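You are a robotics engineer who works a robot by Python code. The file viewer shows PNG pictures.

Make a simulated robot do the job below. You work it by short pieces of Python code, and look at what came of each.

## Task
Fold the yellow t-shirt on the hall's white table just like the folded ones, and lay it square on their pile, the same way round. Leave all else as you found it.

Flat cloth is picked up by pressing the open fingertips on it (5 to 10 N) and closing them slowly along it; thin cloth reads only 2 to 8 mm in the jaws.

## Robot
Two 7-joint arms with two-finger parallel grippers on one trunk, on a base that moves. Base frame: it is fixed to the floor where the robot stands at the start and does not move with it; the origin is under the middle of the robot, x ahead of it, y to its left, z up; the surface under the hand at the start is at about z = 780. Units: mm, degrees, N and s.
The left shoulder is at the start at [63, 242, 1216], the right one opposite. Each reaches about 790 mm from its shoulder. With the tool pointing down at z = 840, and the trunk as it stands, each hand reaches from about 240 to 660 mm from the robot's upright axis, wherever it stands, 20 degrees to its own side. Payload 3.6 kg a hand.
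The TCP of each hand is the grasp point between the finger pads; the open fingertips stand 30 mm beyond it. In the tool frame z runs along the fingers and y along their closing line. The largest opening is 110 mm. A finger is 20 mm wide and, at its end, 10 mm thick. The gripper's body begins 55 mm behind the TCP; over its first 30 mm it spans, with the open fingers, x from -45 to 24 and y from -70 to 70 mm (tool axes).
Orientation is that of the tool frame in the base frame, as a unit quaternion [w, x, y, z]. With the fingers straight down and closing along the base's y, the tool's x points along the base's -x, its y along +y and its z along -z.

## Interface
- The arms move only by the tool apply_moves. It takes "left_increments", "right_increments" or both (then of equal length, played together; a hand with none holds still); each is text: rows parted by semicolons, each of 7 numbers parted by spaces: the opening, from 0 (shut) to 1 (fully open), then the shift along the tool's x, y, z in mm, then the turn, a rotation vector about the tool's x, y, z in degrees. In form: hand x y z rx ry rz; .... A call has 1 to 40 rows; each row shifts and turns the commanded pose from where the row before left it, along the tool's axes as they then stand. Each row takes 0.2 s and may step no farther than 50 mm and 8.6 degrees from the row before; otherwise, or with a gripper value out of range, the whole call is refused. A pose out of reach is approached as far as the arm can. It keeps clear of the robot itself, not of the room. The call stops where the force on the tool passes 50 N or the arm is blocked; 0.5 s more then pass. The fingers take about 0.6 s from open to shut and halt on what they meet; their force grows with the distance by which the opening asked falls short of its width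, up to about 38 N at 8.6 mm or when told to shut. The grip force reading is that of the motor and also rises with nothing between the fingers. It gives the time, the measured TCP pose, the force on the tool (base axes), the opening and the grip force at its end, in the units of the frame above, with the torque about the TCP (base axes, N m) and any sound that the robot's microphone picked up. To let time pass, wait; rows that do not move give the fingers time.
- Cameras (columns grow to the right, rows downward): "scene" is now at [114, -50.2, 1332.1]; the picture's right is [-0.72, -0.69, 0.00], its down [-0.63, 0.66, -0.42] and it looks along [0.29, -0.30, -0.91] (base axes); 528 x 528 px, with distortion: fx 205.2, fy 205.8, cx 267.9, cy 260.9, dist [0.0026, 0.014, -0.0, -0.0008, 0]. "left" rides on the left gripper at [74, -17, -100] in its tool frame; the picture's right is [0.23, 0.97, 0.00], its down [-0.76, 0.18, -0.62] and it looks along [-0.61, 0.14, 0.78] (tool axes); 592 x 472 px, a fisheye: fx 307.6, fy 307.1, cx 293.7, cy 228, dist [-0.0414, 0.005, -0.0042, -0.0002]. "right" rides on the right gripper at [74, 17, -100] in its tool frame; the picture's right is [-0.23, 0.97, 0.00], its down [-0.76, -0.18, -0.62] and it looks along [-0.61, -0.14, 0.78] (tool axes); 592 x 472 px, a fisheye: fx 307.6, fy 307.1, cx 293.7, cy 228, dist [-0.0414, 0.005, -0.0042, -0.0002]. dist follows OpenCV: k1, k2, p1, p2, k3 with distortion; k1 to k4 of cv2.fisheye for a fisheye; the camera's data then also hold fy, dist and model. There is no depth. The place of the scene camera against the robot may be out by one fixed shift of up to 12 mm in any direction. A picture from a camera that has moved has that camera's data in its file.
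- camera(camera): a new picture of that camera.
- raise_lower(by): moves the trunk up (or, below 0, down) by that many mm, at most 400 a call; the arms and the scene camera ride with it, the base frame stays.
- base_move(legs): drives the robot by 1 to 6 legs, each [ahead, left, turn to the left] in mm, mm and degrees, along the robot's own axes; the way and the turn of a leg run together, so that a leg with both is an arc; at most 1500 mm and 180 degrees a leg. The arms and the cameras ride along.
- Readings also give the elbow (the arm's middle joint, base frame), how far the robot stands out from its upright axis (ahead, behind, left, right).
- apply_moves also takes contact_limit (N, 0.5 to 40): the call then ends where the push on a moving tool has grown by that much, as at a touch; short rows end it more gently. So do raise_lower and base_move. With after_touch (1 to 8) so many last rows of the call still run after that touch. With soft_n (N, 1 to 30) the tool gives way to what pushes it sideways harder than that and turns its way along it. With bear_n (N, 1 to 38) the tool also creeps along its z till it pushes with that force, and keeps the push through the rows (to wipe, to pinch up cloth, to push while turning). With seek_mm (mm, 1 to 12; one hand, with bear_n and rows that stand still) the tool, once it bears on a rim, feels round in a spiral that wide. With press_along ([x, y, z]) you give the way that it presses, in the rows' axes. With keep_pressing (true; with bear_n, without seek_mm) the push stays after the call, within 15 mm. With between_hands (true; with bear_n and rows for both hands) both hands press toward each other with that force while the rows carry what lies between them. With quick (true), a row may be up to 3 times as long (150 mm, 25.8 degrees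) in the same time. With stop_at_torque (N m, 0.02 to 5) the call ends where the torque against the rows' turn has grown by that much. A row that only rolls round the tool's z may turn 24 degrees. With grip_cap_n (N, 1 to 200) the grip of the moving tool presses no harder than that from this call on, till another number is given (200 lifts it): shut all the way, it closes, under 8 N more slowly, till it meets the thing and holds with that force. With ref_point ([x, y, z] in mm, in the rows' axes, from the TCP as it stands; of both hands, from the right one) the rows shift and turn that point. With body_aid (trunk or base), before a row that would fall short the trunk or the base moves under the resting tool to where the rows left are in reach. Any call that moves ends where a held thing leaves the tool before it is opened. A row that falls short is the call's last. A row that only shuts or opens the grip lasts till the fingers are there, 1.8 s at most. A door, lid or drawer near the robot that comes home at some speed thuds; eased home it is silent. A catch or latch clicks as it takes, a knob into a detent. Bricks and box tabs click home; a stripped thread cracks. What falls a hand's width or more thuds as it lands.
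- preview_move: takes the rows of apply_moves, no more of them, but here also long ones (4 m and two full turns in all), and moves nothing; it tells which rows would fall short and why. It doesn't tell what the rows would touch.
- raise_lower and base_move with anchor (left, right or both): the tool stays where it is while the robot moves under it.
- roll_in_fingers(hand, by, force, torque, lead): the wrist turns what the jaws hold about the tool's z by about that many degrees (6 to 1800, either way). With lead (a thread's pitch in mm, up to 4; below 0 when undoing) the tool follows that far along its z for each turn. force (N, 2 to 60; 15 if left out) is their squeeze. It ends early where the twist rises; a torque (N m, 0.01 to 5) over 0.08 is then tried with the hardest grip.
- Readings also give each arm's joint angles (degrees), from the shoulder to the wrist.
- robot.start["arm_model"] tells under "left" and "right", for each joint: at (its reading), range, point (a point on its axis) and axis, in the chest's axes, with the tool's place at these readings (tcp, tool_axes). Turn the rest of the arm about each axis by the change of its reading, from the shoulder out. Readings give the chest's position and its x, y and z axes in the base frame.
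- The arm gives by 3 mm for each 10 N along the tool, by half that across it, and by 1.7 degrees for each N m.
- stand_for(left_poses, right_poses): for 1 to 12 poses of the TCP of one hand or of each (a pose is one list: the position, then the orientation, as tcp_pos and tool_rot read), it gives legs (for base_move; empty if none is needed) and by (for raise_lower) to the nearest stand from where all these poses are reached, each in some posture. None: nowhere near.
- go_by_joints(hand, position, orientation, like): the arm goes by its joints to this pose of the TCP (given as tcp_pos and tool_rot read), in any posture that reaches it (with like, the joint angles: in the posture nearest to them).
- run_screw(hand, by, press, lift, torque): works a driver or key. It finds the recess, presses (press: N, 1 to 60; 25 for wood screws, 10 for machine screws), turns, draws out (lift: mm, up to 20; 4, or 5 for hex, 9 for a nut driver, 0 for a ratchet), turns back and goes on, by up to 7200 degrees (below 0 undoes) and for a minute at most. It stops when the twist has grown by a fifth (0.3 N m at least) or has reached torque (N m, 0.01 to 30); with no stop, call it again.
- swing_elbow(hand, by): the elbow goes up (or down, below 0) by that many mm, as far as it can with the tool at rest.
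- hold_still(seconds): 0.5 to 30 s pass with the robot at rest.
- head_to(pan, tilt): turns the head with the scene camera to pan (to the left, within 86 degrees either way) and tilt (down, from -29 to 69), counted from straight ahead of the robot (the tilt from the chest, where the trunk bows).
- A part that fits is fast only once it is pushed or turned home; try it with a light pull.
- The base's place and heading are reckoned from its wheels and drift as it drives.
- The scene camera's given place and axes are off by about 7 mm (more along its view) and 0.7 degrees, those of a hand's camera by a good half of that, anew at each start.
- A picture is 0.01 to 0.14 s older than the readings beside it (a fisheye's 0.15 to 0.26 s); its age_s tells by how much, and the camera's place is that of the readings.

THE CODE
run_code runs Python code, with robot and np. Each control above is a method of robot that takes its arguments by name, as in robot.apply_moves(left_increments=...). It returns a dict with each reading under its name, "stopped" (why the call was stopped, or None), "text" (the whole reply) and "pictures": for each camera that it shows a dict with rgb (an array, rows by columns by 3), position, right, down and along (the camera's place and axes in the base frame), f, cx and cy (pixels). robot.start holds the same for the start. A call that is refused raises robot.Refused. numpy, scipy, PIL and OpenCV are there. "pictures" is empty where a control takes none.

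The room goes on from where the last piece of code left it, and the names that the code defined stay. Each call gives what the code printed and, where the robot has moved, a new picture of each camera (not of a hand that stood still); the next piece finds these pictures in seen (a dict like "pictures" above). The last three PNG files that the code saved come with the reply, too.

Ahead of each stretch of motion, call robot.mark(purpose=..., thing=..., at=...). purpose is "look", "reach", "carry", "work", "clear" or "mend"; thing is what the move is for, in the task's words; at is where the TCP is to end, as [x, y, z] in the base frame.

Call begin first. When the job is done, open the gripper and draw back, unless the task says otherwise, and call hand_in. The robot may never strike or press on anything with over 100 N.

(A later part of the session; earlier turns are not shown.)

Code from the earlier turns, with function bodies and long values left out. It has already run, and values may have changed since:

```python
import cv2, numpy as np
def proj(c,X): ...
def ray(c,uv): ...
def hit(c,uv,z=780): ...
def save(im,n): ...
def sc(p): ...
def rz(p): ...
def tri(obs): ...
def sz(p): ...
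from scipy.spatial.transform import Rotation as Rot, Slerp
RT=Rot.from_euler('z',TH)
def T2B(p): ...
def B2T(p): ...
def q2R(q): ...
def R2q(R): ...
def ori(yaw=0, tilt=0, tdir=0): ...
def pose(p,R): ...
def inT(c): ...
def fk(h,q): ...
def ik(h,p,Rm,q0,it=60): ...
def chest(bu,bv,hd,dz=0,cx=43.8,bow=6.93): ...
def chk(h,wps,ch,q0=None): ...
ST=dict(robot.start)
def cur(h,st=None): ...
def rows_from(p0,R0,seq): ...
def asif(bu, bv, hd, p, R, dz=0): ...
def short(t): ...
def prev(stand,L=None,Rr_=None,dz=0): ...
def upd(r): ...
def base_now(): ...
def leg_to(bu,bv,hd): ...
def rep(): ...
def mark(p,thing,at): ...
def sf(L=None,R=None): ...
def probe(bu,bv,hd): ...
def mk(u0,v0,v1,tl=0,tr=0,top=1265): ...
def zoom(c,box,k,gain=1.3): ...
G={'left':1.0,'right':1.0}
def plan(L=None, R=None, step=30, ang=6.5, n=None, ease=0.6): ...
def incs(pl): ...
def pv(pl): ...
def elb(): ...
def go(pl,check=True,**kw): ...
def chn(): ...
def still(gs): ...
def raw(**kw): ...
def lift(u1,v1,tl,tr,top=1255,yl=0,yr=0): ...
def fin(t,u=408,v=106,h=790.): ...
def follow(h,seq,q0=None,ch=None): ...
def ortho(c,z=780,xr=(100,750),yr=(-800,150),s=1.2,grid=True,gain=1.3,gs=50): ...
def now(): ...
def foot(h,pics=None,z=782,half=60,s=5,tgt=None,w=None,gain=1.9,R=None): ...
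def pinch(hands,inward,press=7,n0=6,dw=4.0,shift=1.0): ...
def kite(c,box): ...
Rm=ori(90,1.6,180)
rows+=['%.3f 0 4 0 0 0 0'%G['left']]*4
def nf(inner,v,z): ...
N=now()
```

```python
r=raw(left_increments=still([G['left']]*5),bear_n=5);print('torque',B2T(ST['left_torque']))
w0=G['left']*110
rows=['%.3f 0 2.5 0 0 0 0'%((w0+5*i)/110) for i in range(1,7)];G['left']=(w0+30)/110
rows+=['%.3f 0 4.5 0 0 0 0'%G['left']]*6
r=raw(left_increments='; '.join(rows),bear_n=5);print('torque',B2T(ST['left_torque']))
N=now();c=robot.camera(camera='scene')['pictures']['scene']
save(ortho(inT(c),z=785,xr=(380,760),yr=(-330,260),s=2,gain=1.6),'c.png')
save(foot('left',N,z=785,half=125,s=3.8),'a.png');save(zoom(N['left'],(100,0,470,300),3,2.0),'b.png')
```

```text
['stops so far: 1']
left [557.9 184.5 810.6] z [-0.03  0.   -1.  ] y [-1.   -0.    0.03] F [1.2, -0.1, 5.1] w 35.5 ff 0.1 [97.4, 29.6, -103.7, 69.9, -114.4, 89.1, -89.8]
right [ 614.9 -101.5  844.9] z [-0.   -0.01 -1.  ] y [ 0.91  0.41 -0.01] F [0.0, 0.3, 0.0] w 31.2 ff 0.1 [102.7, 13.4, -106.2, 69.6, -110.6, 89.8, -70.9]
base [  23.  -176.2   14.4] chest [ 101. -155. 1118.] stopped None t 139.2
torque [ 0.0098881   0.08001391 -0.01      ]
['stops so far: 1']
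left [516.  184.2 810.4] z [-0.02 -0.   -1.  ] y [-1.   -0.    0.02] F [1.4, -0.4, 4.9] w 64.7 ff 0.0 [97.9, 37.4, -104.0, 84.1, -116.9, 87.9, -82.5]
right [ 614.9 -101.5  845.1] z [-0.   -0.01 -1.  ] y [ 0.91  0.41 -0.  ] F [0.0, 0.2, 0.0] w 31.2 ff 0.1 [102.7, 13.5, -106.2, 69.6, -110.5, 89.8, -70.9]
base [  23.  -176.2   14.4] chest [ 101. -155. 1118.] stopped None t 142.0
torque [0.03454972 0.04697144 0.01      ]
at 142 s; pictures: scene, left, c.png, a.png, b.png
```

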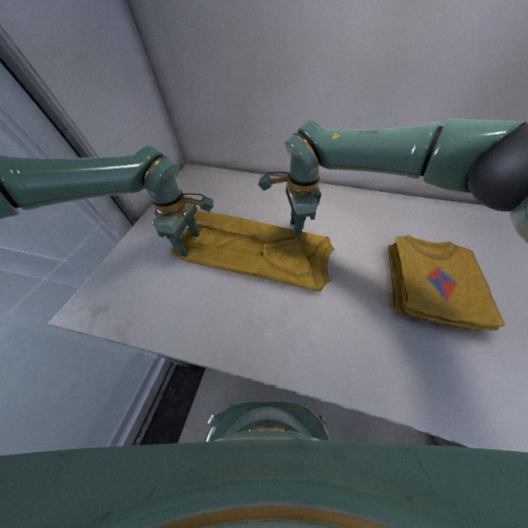

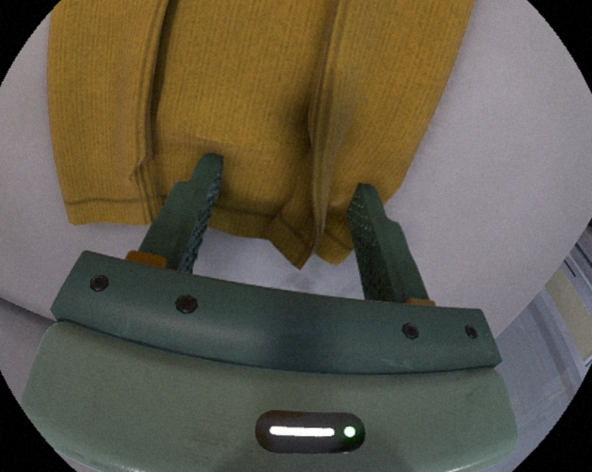

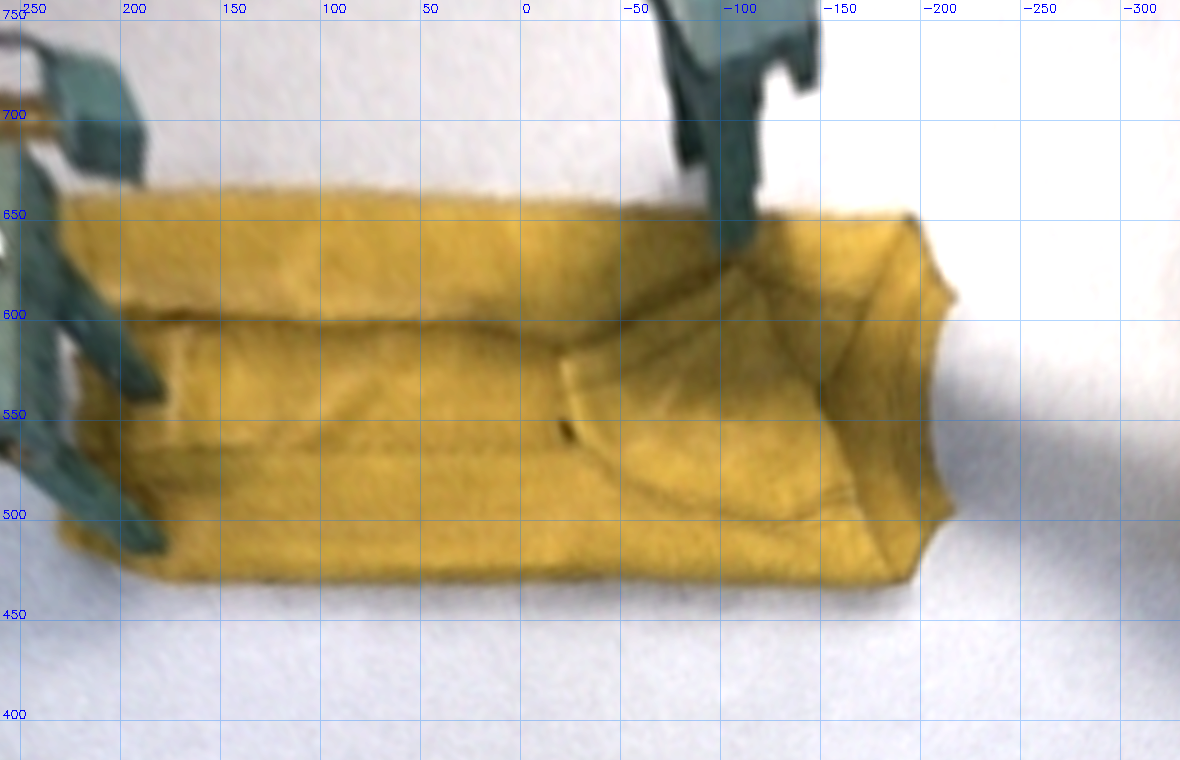

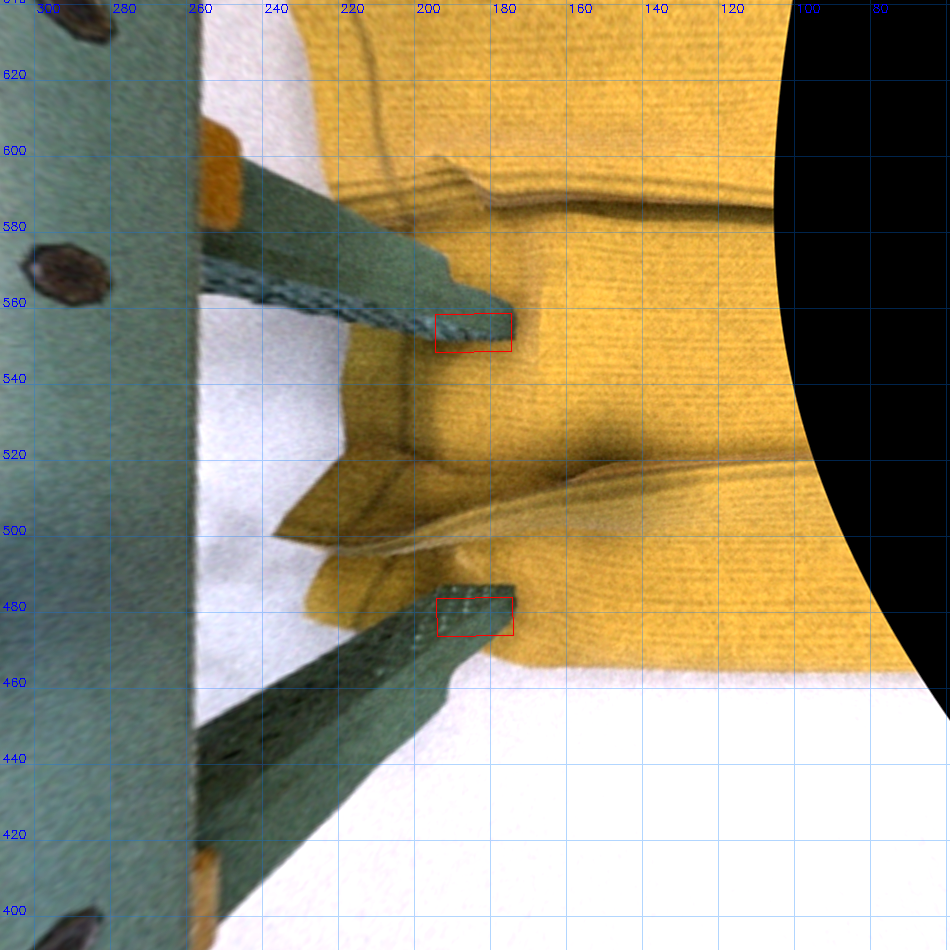

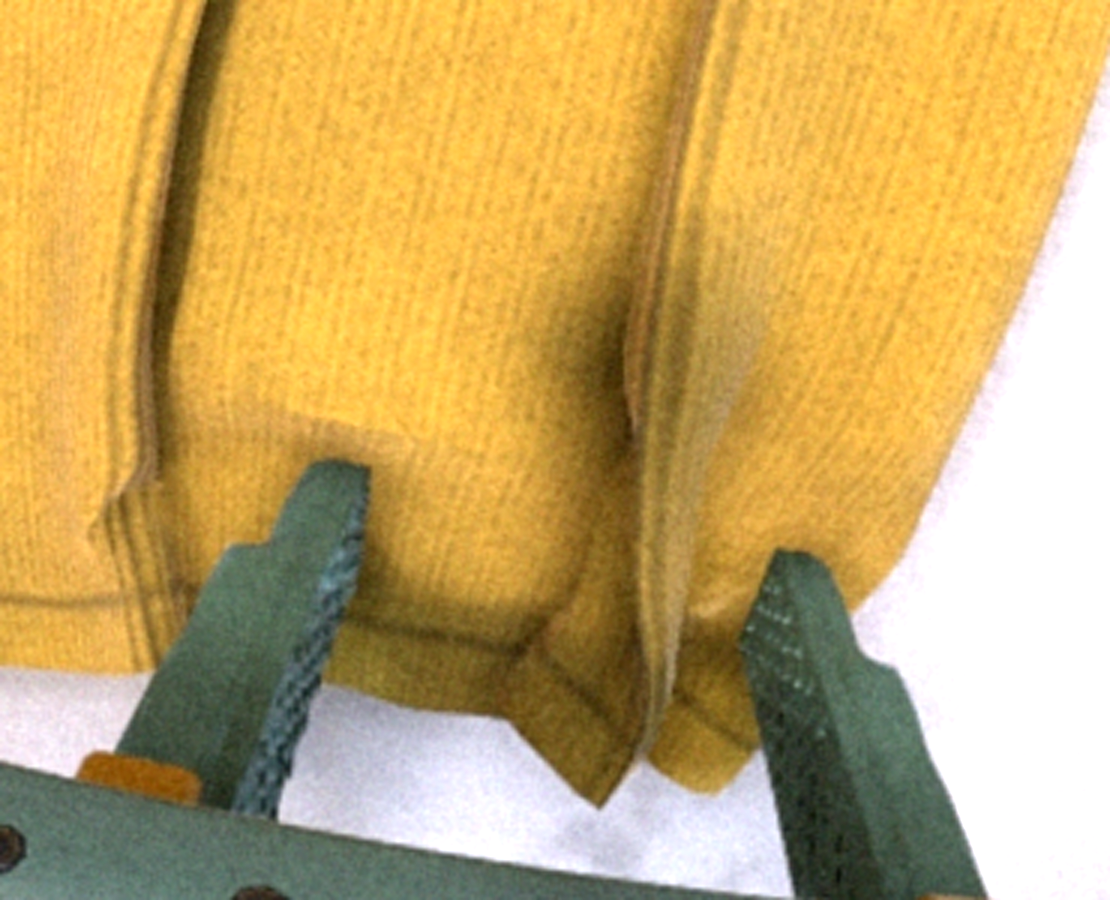

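```python
def nf(inner,v,z,far): return ([(far+inner)/2,v,z],ori(90,0,180),(far-inner)/110)
r=go(plan([nf(483,186,821,548),nf(486,194,823,550),nf(512,195,822.5,562),nf(541,195,820.5,574),nf(545,192,836,578)],step=6,ease=.2))
N=now();c=robot.camera(camera='scene')['pictures']['scene']
save(ortho(inT(c),z=785,xr=(380,760),yr=(-330,260),s=2,gain=1.6),'c.png')
save(foot('left',N,z=785,half=125,s=3.8),'a.png')
```

```text
14 rows: every row is in reach
["left joints allow a turn about the tool's z of: [80.0, -280.0]", 'stops so far: 1']
left [561.5 192.1 833.4] z [-0.  0. -1.] y [-1.  0.  0.] F [0.0, 0.1, -0.7] w 32.8 ff 0.1 [100.0, 31.3, -103.4, 71.5, -114.0, 90.0, -90.8]
right [ 615.  -101.3  844.9] z [-0.   -0.01 -1.  ] y [ 0.91  0.41 -0.01] F [0.1, 0.1, 0.1] w 31.2 ff 0.0 [102.7, 13.5, -106.2, 69.6, -110.6, 89.8, -70.9]
base [  23.  -176.2   14.4] chest [ 101. -155. 1118.] stopped None t 145.2
elbows [ 297.  287. 1095.] [ 491. -352. 1107.]
at 145 s; pictures: scene, left, c.png, a.png
```

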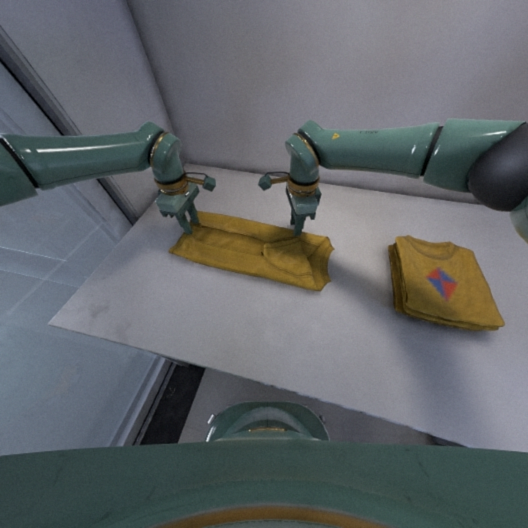

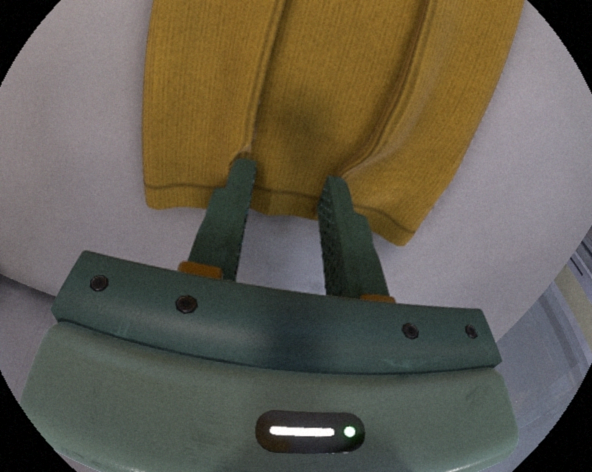

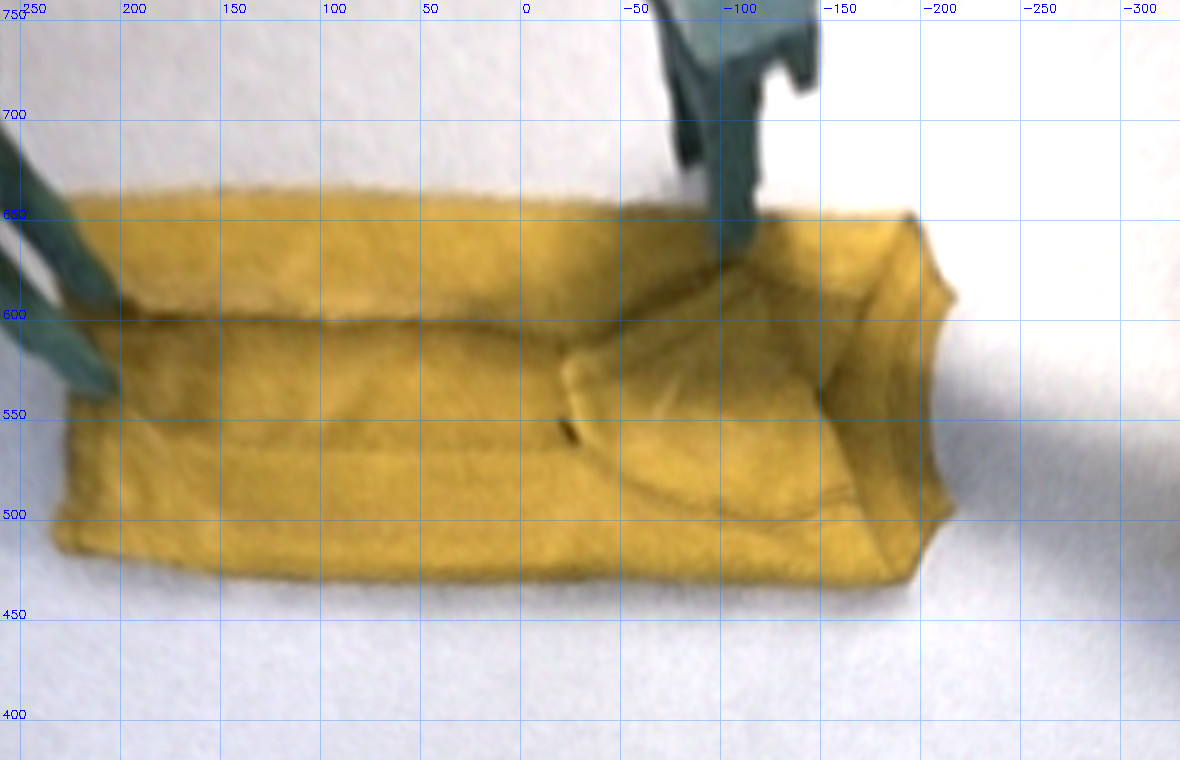

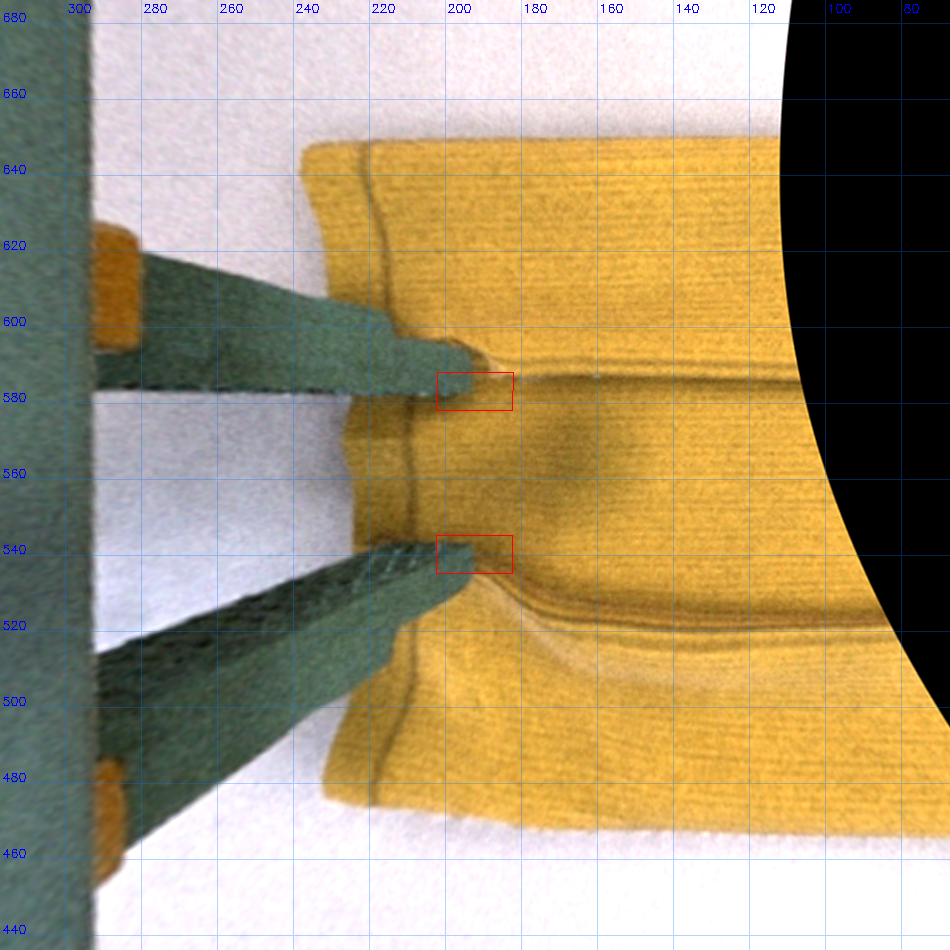

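```python
mark('reach','shoulders of the yellow t-shirt',[548,-160,813])
r=go(plan([([525,150,860],ori(112),.3),([490,120,875],ori(130),.3)],[([578,-135,843],ori(-80),.7),([548,-158,820],ori(-90),1.0)],step=16))
r=raw(right_increments=still([1.]*6),bear_n=3.5);print('torque',B2T(ST['right_torque']))
mark('work','slide the yellow t-shirt clear of the wall',[548,-243,813])
d=np.diff(np.r_[0,85*(lambda t:3*t*t-2*t**3)(np.arange(1,11)/10)])
r=raw(right_increments='; '.join('1 %.2f 0 0 0 0 0'%-x for x in d),bear_n=3.5)
N=now();c=robot.camera(camera='scene')['pictures']['scene']
save(ortho(inT(c),z=785,xr=(380,760),yr=(-400,200),s=2,gain=1.6),'c.png')
```

```text
9 rows: every row is in reach
["left joints allow a turn about the tool's z of: [140.0, -230.0]", "right joints allow a turn about the tool's z of: [230.0, -140.0]", 'stops so far: 1']
left [489.6 119.9 875.5] z [-0. -0. -1.] y [-0.76 -0.64  0.  ] F [-0.2, -0.1, -0.5] w 32.8 ff 0.2 [102.1, 37.4, -98.3, 99.2, -121.4, 97.9, -32.3]
right [ 547.  -158.3  819.9] z [-0.  0. -1.] y [ 1.  0. -0.] F [0.1, 0.4, 0.1] w 110.0 ff 0.0 [100.0, 27.8, -105.7, 96.4, -119.6, 87.2, -31.7]
base [  23.  -176.2   14.4] chest [ 101. -155. 1118.] stopped None t 147.6
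elbows [ 275.  311. 1109.] [ 489. -430. 1094.]
['stops so far: 1']
left [489.7 120.  875.5] z [-0. -0. -1.] y [-0.77 -0.64  0.  ] F [-0.2, 0.1, -0.5] w 32.8 ff 0.2 [102.1, 37.4, -98.3, 99.1, -121.4, 97.9, -32.4]
right [ 547.7 -157.8  813.3] z [-0.  0. -1.] y [ 1.  0. -0.] F [-0.6, 0.2, 2.1] w 110.0 ff 0.1 [99.2, 27.5, -105.9, 95.7, -119.9, 86.5, -31.7]
base [  23.  -176.2   14.4] chest [ 101. -155. 1118.] stopped None t 149.1
torque [-0.0315352 -0.0023518  0.       ]
['stops so far: 1']
left [489.6 120.1 875.5] z [-0. -0. -1.] y [-0.77 -0.64  0.  ] F [-0.2, 0.0, -0.5] w 32.8 ff 0.0 [102.1, 37.4, -98.3, 99.1, -121.4, 97.9, -32.4]
right [ 547.6 -242.6  812.6] z [-0.    0.01 -1.  ] y [1. 0. 0.] F [0.7, 1.2, 3.8] w 110.0 ff 0.1 [100.6, 42.2, -108.3, 105.6, -121.2, 84.5, -35.6]
base [  23.  -176.2   14.4] chest [ 101. -155. 1118.] stopped None t 151.4
at 151 s; pictures: scene, right, left, c.png
```

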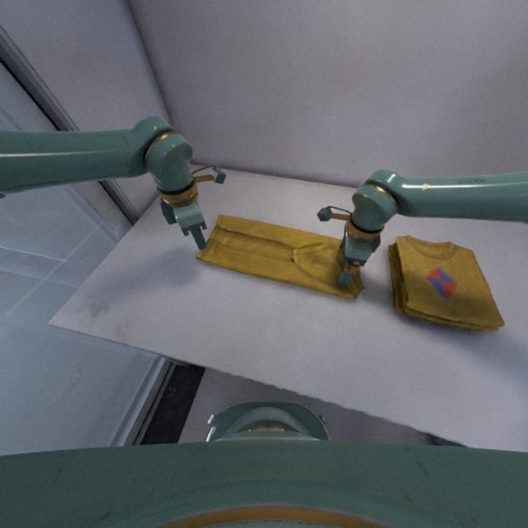

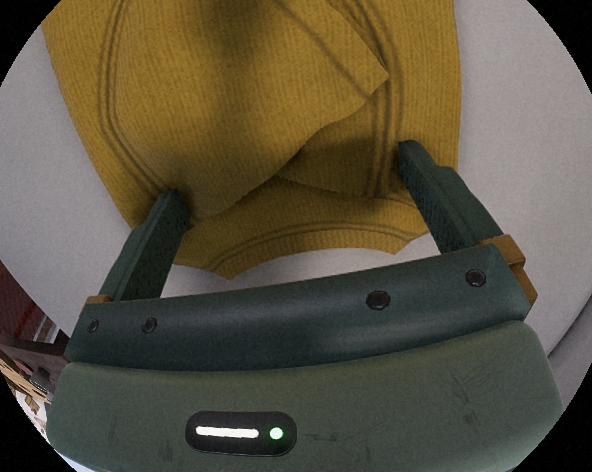

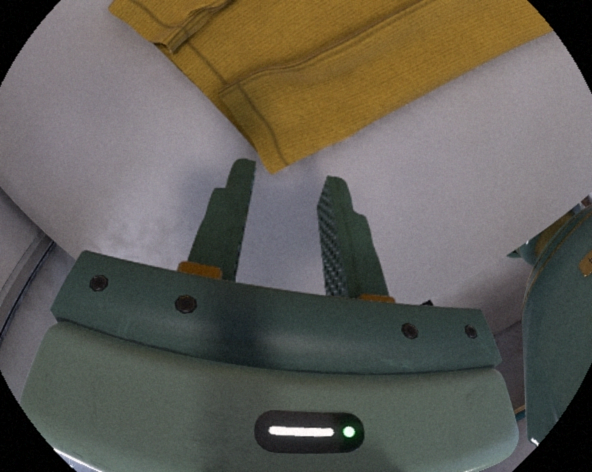

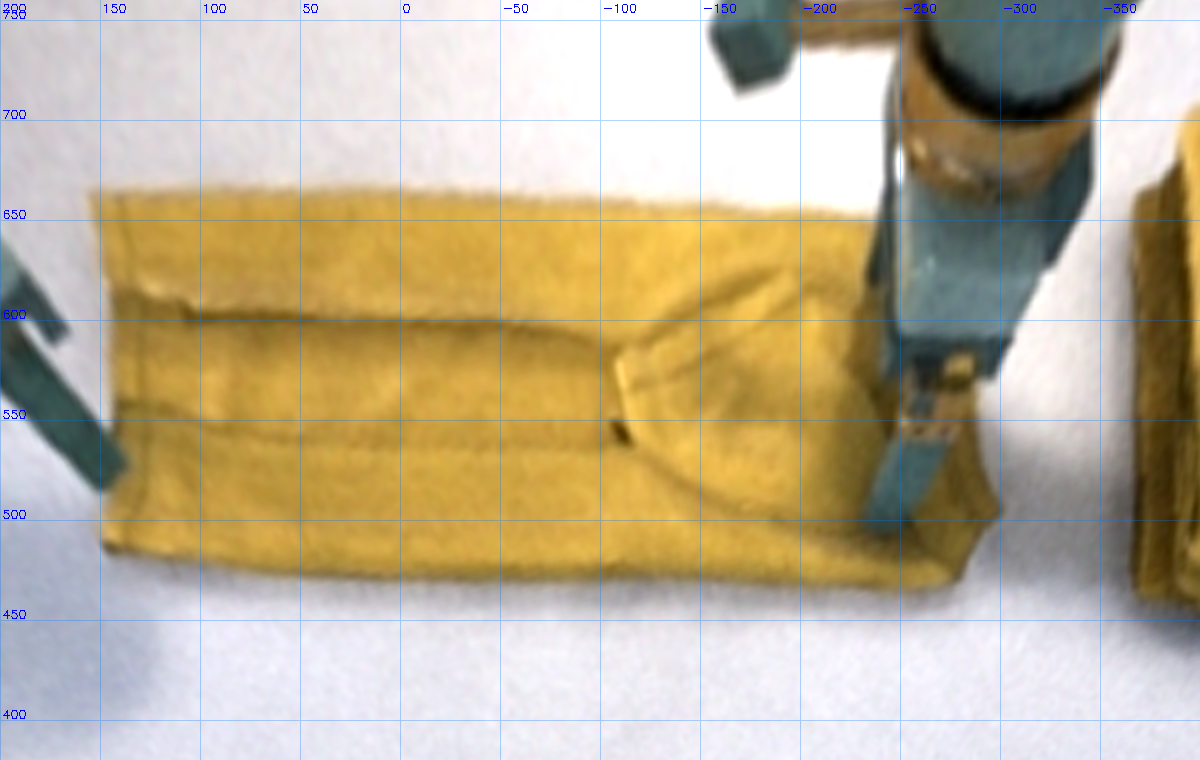

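```python
def test(stand,L,R_):
    f=lambda w:[(*asif(*stand,p,Rq),g) for p,Rq,g in w]
    pl=plan(f(L),f(R_),step=45,ang=8.4,ease=0)
    E,q=follow('left',pl['left']);u,v,h=base_now()
    E=np.array([stand[0],stand[1],0])+Rot.from_euler('z',stand[2]-h,degrees=True).apply(E-[u,v,0])
    print(stand,'elbow max v',E[len(E)//3:,1].max().round());return pv(pl)
def hf(t=5,te=0):
    oL=lambda k:RT*Rot.from_euler('x',-k,degrees=True)*RT.inv()*ori(180,t,0)
    oR=lambda k:RT*Rot.from_euler('x',-k,degrees=True)*RT.inv()*ori(-179.9,t,180)
    L=[([488,118,860],oL(0),.3),([488,118,812],oL(0),.3),([487,20,930],oL(0),0),([486,-80,950],oL(te/3),0),([485,-180,900],oL(te*.7),0),([484,-238,835],oL(te),0)]
    R_=[([635,118,860],oR(0),.3),([635,118,812],oR(0),.3),([633,20,930],oR(0),0),([632,-80,950],oR(te/3),0),([631,-180,900],oR(te*.7),0),([630,-238,835],oR(te),0)]
    return L,R_
for st in[(122,-165,15),(125,-165,20),(128,-172,22),(125,-155,15)]: test(st,*hf(5,0))
```

```text
(122, -165, 15) elbow max v 361.0
22 rows: right hand would fall short: row 9, 10, 11, 12, 13 (row 9: joint 2 at its end (1 is at the shoulder); short by 15.0 mm and 8.0 degrees; another posture of the arm reaches the last pose)
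(125, -165, 20) elbow max v 356.0
23 rows: every row is in reach
(128, -172, 22) elbow max v 351.0
23 rows: every row is in reach
(125, -155, 15) elbow max v 367.0
22 rows: right hand would fall short: row 9, 10, 11, 12 (row 9: joint 2 at its end (1 is at the shoulder); short by 4.0 mm and 2.0 degrees; another posture of the arm reaches the last pose)
at 151 s; pictures: scene
```

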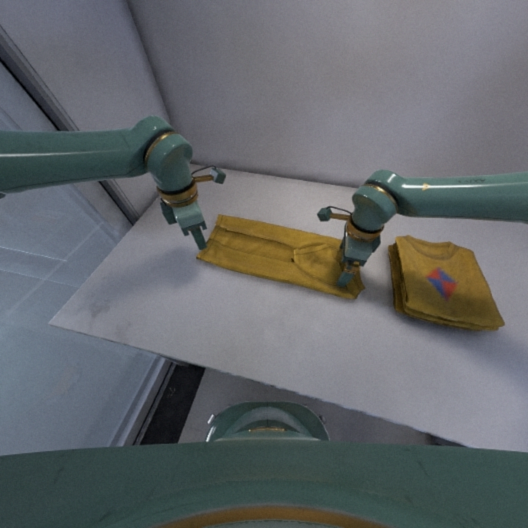

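```python
mark('clear','shoulders of the yellow t-shirt',[535,-215,870])
r=go(plan(R=[([547,-243,835],ori(-90),1.),([535,-215,872],ori(-108),.7)],step=22))
mark('reach','hem of the yellow t-shirt',[632,118,812])
l=leg_to(126,-173,22);print(l)
r=upd(robot.base_move(legs=[l]));print(r['text'][-60:]);rep();elb()
oL=ori(180,5,0);oR=ori(-179.9,5,180)
pl=plan([([505,135,870],ori(165,2,0),.31),([488,117,840],oL,.31)],[([645,10,875],ori(-145,2,180),.45),([634,117,840],oR,.31)],step=30)
E,q=follow('left',pl['left']);print(E[:,1].max())
if E[:,1].max()<358: r=go(pl)
N=now();save(np.hstack([foot('left',N,z=785),foot('right',N,z=785)]),'a.png')
```

```text
5 rows: every row is in reach
["right joints allow a turn about the tool's z of: [220.0, -160.0]", 'stops so far: 1']
left [489.9 119.9 875.4] z [-0. -0. -1.] y [-0.77 -0.64  0.  ] F [0.1, 0.0, -0.2] w 32.8 ff 0.1 [102.1, 37.4, -98.3, 99.1, -121.4, 97.9, -32.4]
right [ 535.2 -215.8  870.8] z [ 0. -0. -1.] y [ 0.95 -0.31  0.  ] F [0.4, -0.1, 0.4] w 76.8 ff 0.0 [105.3, 39.5, -103.5, 108.7, -119.9, 93.8, -16.7]
base [  23.  -176.2   14.4] chest [ 101. -155. 1118.] stopped None t 152.9
elbows [ 276.  310. 1109.] [ 473. -491. 1121.]
[98.9, -29.2, 7.6]
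0.0024, 0.9765]]
head pan, tilt: [0.0, 55.0]
stops so far: 1
left [546.6 183.6 875.7] z [-0. -0. -1.] y [-0.67 -0.74  0.  ] F [-0.1, -0.1, -0.2] w 32.8 ff 0.0 [102.1, 37.4, -98.3, 99.0, -121.3, 97.9, -32.5]
right [ 636.6 -143.5  871.3] z [ 0. -0. -1.] y [ 0.98 -0.18  0.  ] F [-0.6, 0.6, 0.1] w 76.8 ff 0.0 [105.4, 39.6, -103.5, 108.8, -119.9, 93.9, -16.7]
base [ 126.  -174.2   21.9] chest [ 198. -142. 1118.] stopped None t 155.0
elbows [ 308.  344. 1109.] [ 614. -425. 1121.]
346.7740598710687
15 rows: every row is in reach
["left joints allow a turn about the tool's z of: [220.0, -160.0]", "right joints allow a turn about the tool's z of: [140.0, -210.0]", 'stops so far: 1']
left [488.4 116.9 840. ] z [ 0.09 -0.01 -1.  ] y [-0. -1.  0.] F [-0.1, 0.2, -0.1] w 32.8 ff 0.0 [90.7, 39.0, -93.0, 118.5, -137.5, 99.1, 28.2]
right [634.2 117.  839.5] z [-0.09 -0.   -1.  ] y [ 0.01 -1.   -0.  ] F [-0.1, -0.3, 0.0] w 34.7 ff 0.0 [94.0, -16.3, -93.9, 32.2, -119.6, 101.2, 38.7]
base [ 125.8 -174.2   21.9] chest [ 199. -142. 1118.] stopped None t 158.5
elbows [ 296.  346. 1060.] [ 530. -143. 1069.]
at 158 s; pictures: scene, right, left, a.png
```

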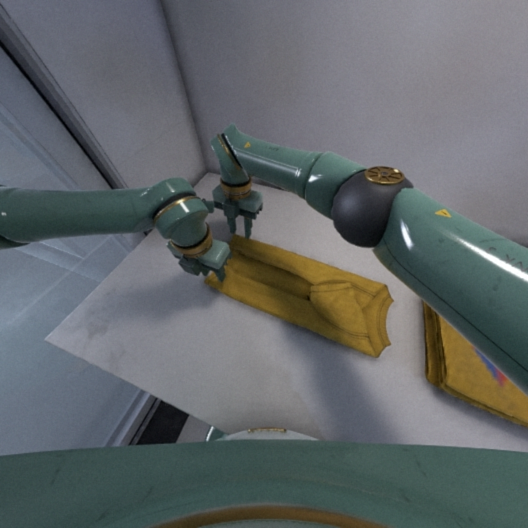

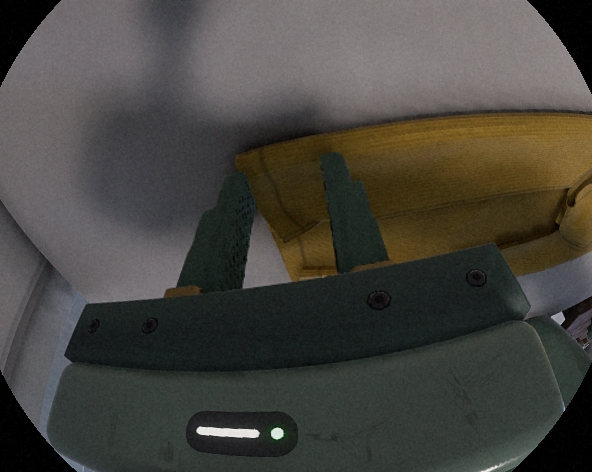

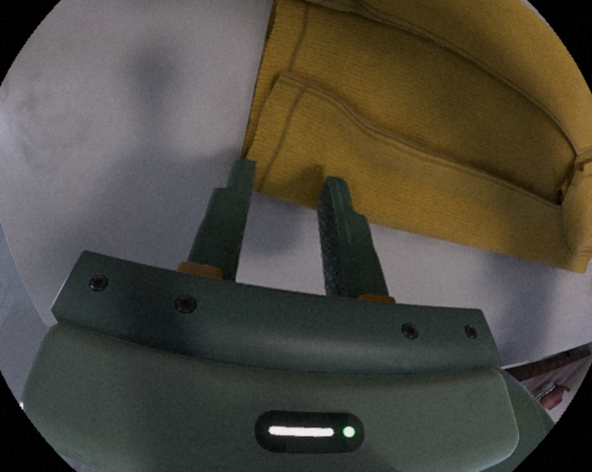

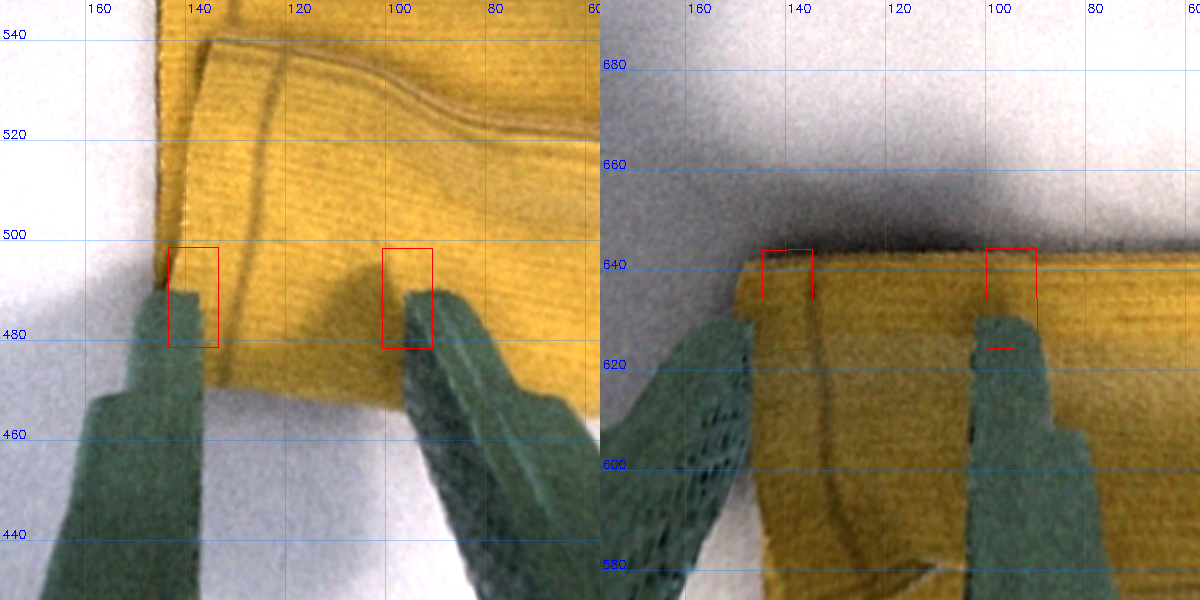

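```python
r=go(plan([([484,119,817],oL,.31)],[([629.5,121,817],oR,.31)],step=12))
mark('work','pinch the hem of the yellow t-shirt',[629,107,812])
r=pinch(['left','right'],{'left':[0,-1,0],'right':[0,-1,0]},press=8,n0=7)
N=now();save(np.hstack([zoom(N['left'],(150,0,450,260),2.2,2.0),zoom(N['right'],(130,40,430,300),2.2,2.4)]),'a.png')
```

```text
3 rows: every row is in reach
["left joints allow a turn about the tool's z of: [230.0, -160.0]", "right joints allow a turn about the tool's z of: [140.0, -210.0]", 'stops so far: 1']
left [483.8 118.9 816.9] z [ 0.08  0.   -1.  ] y [-0. -1. -0.] F [0.1, 0.3, 0.5] w 32.8 ff 0.1 [88.2, 39.1, -94.6, 117.9, -140.0, 97.1, 29.0]
right [629.8 121.8 817.1] z [-0.09  0.   -1.  ] y [-0. -1. -0.] F [-0.2, -0.1, 0.5] w 33.9 ff 0.2 [91.3, -19.1, -94.3, 27.1, -119.7, 98.7, 38.2]
base [ 125.8 -174.2   21.9] chest [ 199. -142. 1118.] stopped None t 159.6
elbows [ 293.  346. 1048.] [ 518. -134. 1057.]
['stops so far: 1']
left [484.6 104.3 812.3] z [ 0.09  0.   -1.  ] y [ 0.01 -1.   -0.  ] F [0.8, 1.5, 8.3] w 4.3 ff 38.0 [87.3, 36.8, -94.8, 117.7, -141.6, 97.4, 31.6]
right [628.4 107.9 811.9] z [-0.08  0.   -1.  ] y [-0. -1. -0.] F [0.5, 1.7, 7.9] w 3.5 ff 6.8 [91.0, -13.2, -94.4, 37.8, -120.5, 97.7, 43.5]
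base [ 125.8 -174.2   21.9] chest [ 198. -142. 1119.] stopped None t 163.2
at 163 s; pictures: scene, right, left, a.png
```

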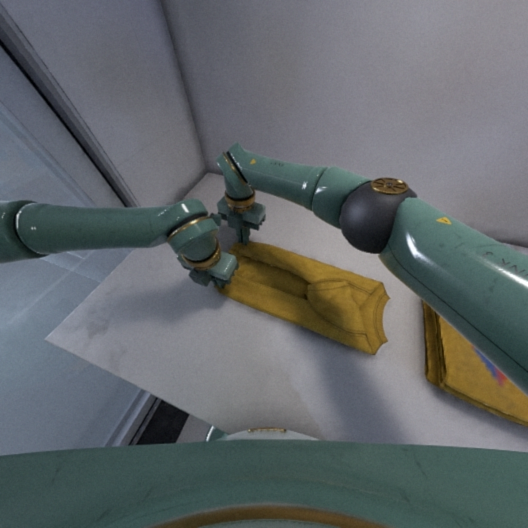

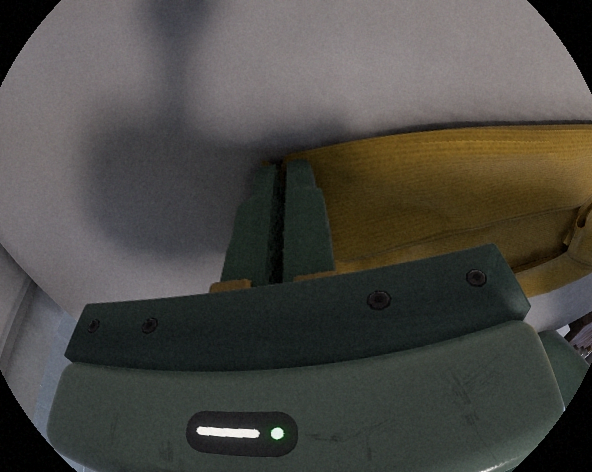

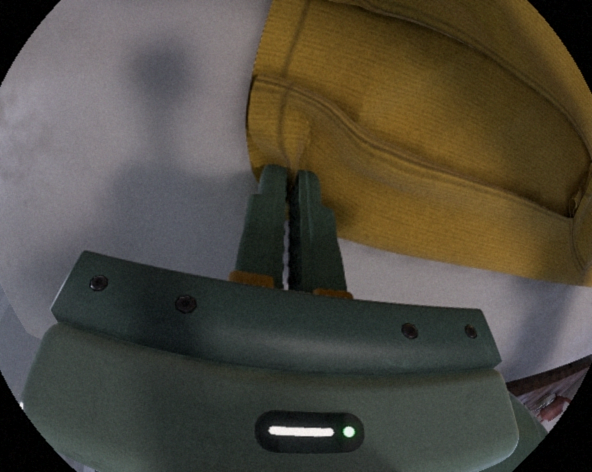

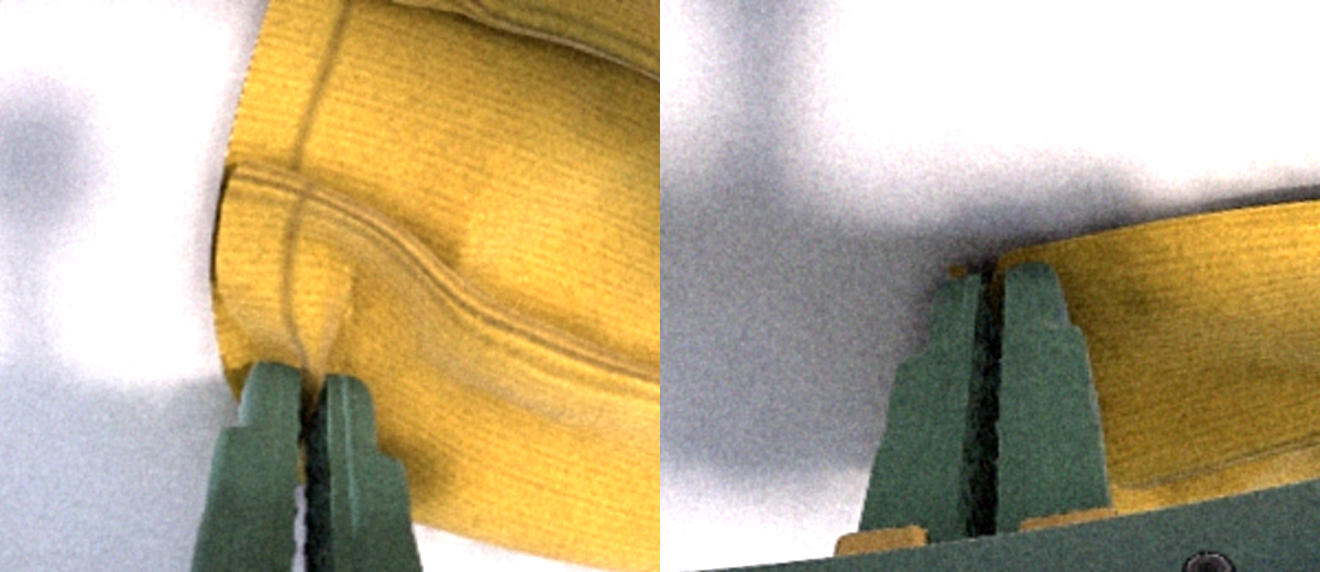

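```python
mark('work','fold the hem of the yellow t-shirt to the shoulders',[621,-232,838])
r=go(plan([([484,96,838],oL,0),([483,72,872],oL,0)],[([629,99,838],oR,0),([628,74,872],oR,0)],step=14))
N=now();c=robot.camera(camera='scene')['pictures']['scene']
save(np.hstack([zoom(N['left'],(150,0,450,260),2.2,2.0),zoom(N['right'],(130,40,430,300),2.2,2.4)]),'a.png');save(zoom(c,(180,200,400,370),5,1.7),'b.png')
```

```text
7 rows: every row is in reach
["left joints allow a turn about the tool's z of: [220.0, -160.0]", "right joints allow a turn about the tool's z of: [140.0, -220.0]", 'stops so far: 1']
left [483.5  71.6 868.9] z [ 0.08  0.01 -1.  ] y [-0.   -1.   -0.01] F [0.1, -0.1, -0.5] w 3.9 ff 38.5 [93.8, 32.0, -91.6, 120.8, -137.1, 105.3, 33.8]
right [628.3  72.8 869.3] z [-0.08 -0.   -1.  ] y [-0. -1.  0.] F [-0.3, -0.1, -0.1] w 3.1 ff 4.0 [97.7, -1.3, -93.4, 59.5, -119.8, 103.0, 50.6]
base [ 125.8 -174.2   21.9] chest [ 199. -142. 1118.] stopped None t 165.2
elbows [ 328.  324. 1071.] [ 580. -208. 1087.]
at 165 s; pictures: scene, right, left, a.png, b.png
```

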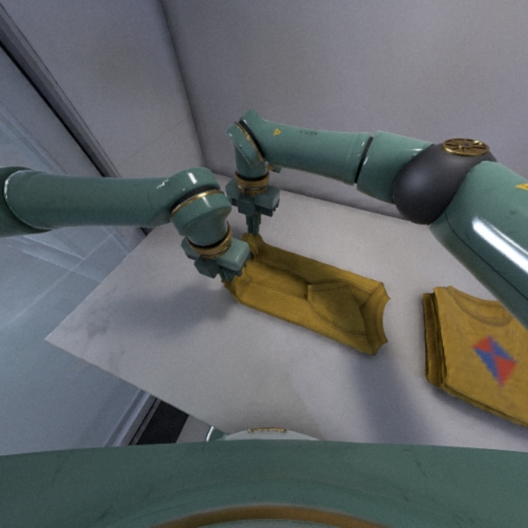

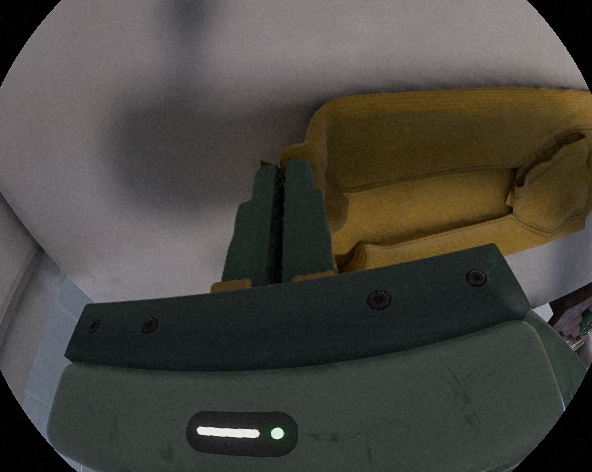

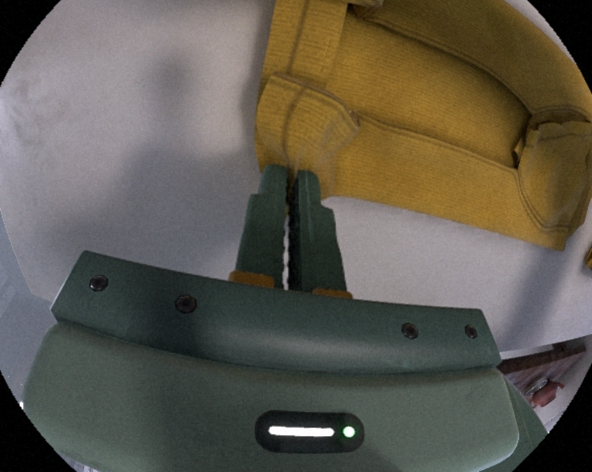

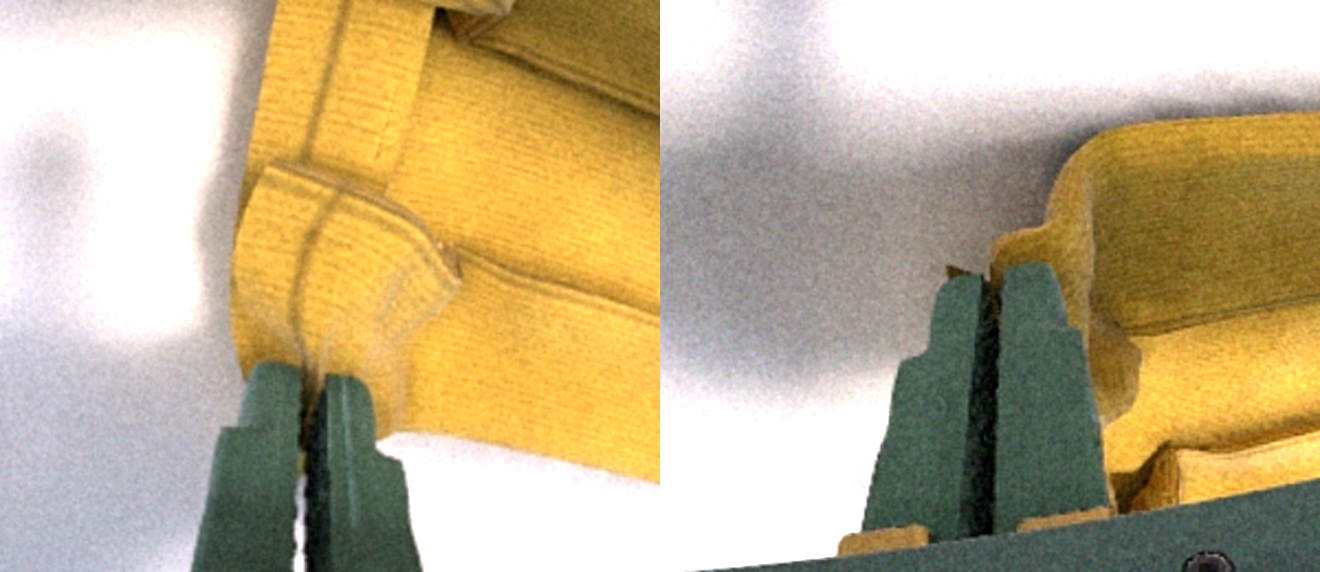

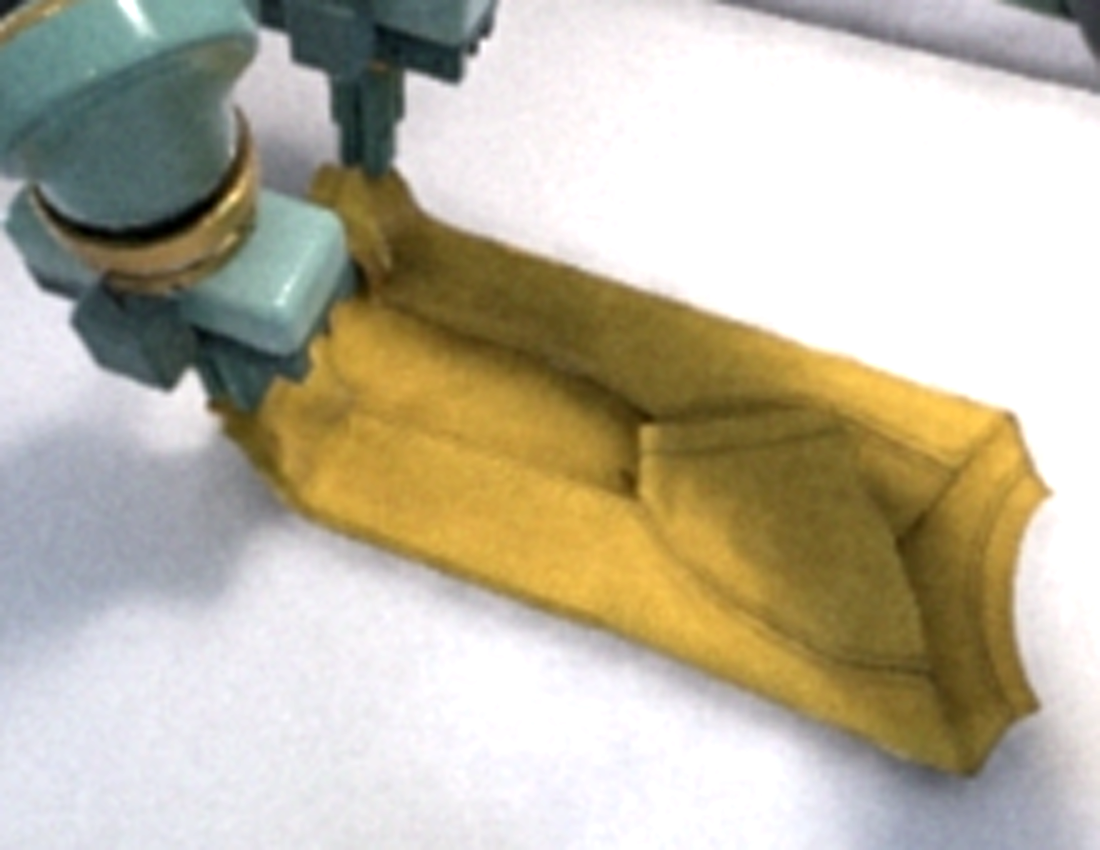

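```python
def tv(k,R): return RT*Rot.from_euler('x',k,degrees=True)*RT.inv()*R
r=go(plan([([482,0,925],tv(5,oL),0),([480,-100,948],tv(12,oL),0)],[([627,1,925],tv(5,oR),0),([625,-99,948],tv(12,oR),0)],step=18))
if r and not r['stopped']:
    l=leg_to(120,-176,-5);print(l)
    r=upd(robot.base_move(legs=[l],anchor='both'));print(r['text'][-60:]);rep();elb()
    N=now();c=robot.camera(camera='scene')['pictures']['scene']
    save(ortho(inT(c),z=785,xr=(380,760),yr=(-420,100),s=2,gain=1.6),'c.png')
```

```text
14 rows: every row is in reach
["left joints allow a turn about the tool's z of: [230.0, -140.0]", "right joints allow a turn about the tool's z of: [140.0, -230.0]", 'stops so far: 1']
left [479.5 -99.8 948.9] z [ 0.09  0.2  -0.97] y [ 0.   -0.98 -0.2 ] F [-0.1, 0.0, -0.2] w 3.9 ff 38.1 [108.2, -5.6, -90.5, 106.4, -132.8, 122.9, 46.4]
right [624.8 -99.3 947.6] z [-0.09  0.21 -0.97] y [ 0.   -0.98 -0.21] F [-0.5, 0.1, 0.2] w 2.3 ff 38.2 [99.8, 39.7, -83.3, 107.8, -116.2, 100.6, 58.4]
base [ 125.8 -174.2   21.9] chest [ 199. -142. 1118.] stopped None t 168.4
elbows [ 432.  149. 1145.] [ 613. -425. 1106.]
[-6.0, -1.0, -26.9]
0.0977, 0.9765]]
head pan, tilt: [0.0, 55.0]
stops so far: 1
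left [478.9 -96.6 948.4] z [ 0.09  0.21 -0.97] y [ 0.01 -0.98 -0.21] F [-0.3, -0.4, -0.2] w 3.9 ff 37.7 [105.3, 24.8, -88.5, 131.4, -133.9, 130.1, 63.9]
right [624.6 -93.1 947.7] z [-0.09  0.2  -0.97] y [ 0.01 -0.98 -0.21] F [-0.4, -0.2, 0.1] w 2.3 ff 38.3 [103.2, -4.6, -87.5, 68.5, -111.8, 100.5, 36.6]
base [ 124.6 -173.    -4.2] chest [ 198. -178. 1119.] stopped None t 172.7
elbows [ 537.  143. 1130.] [ 511. -390. 1121.]
at 173 s; pictures: scene, right, left, c.png
```

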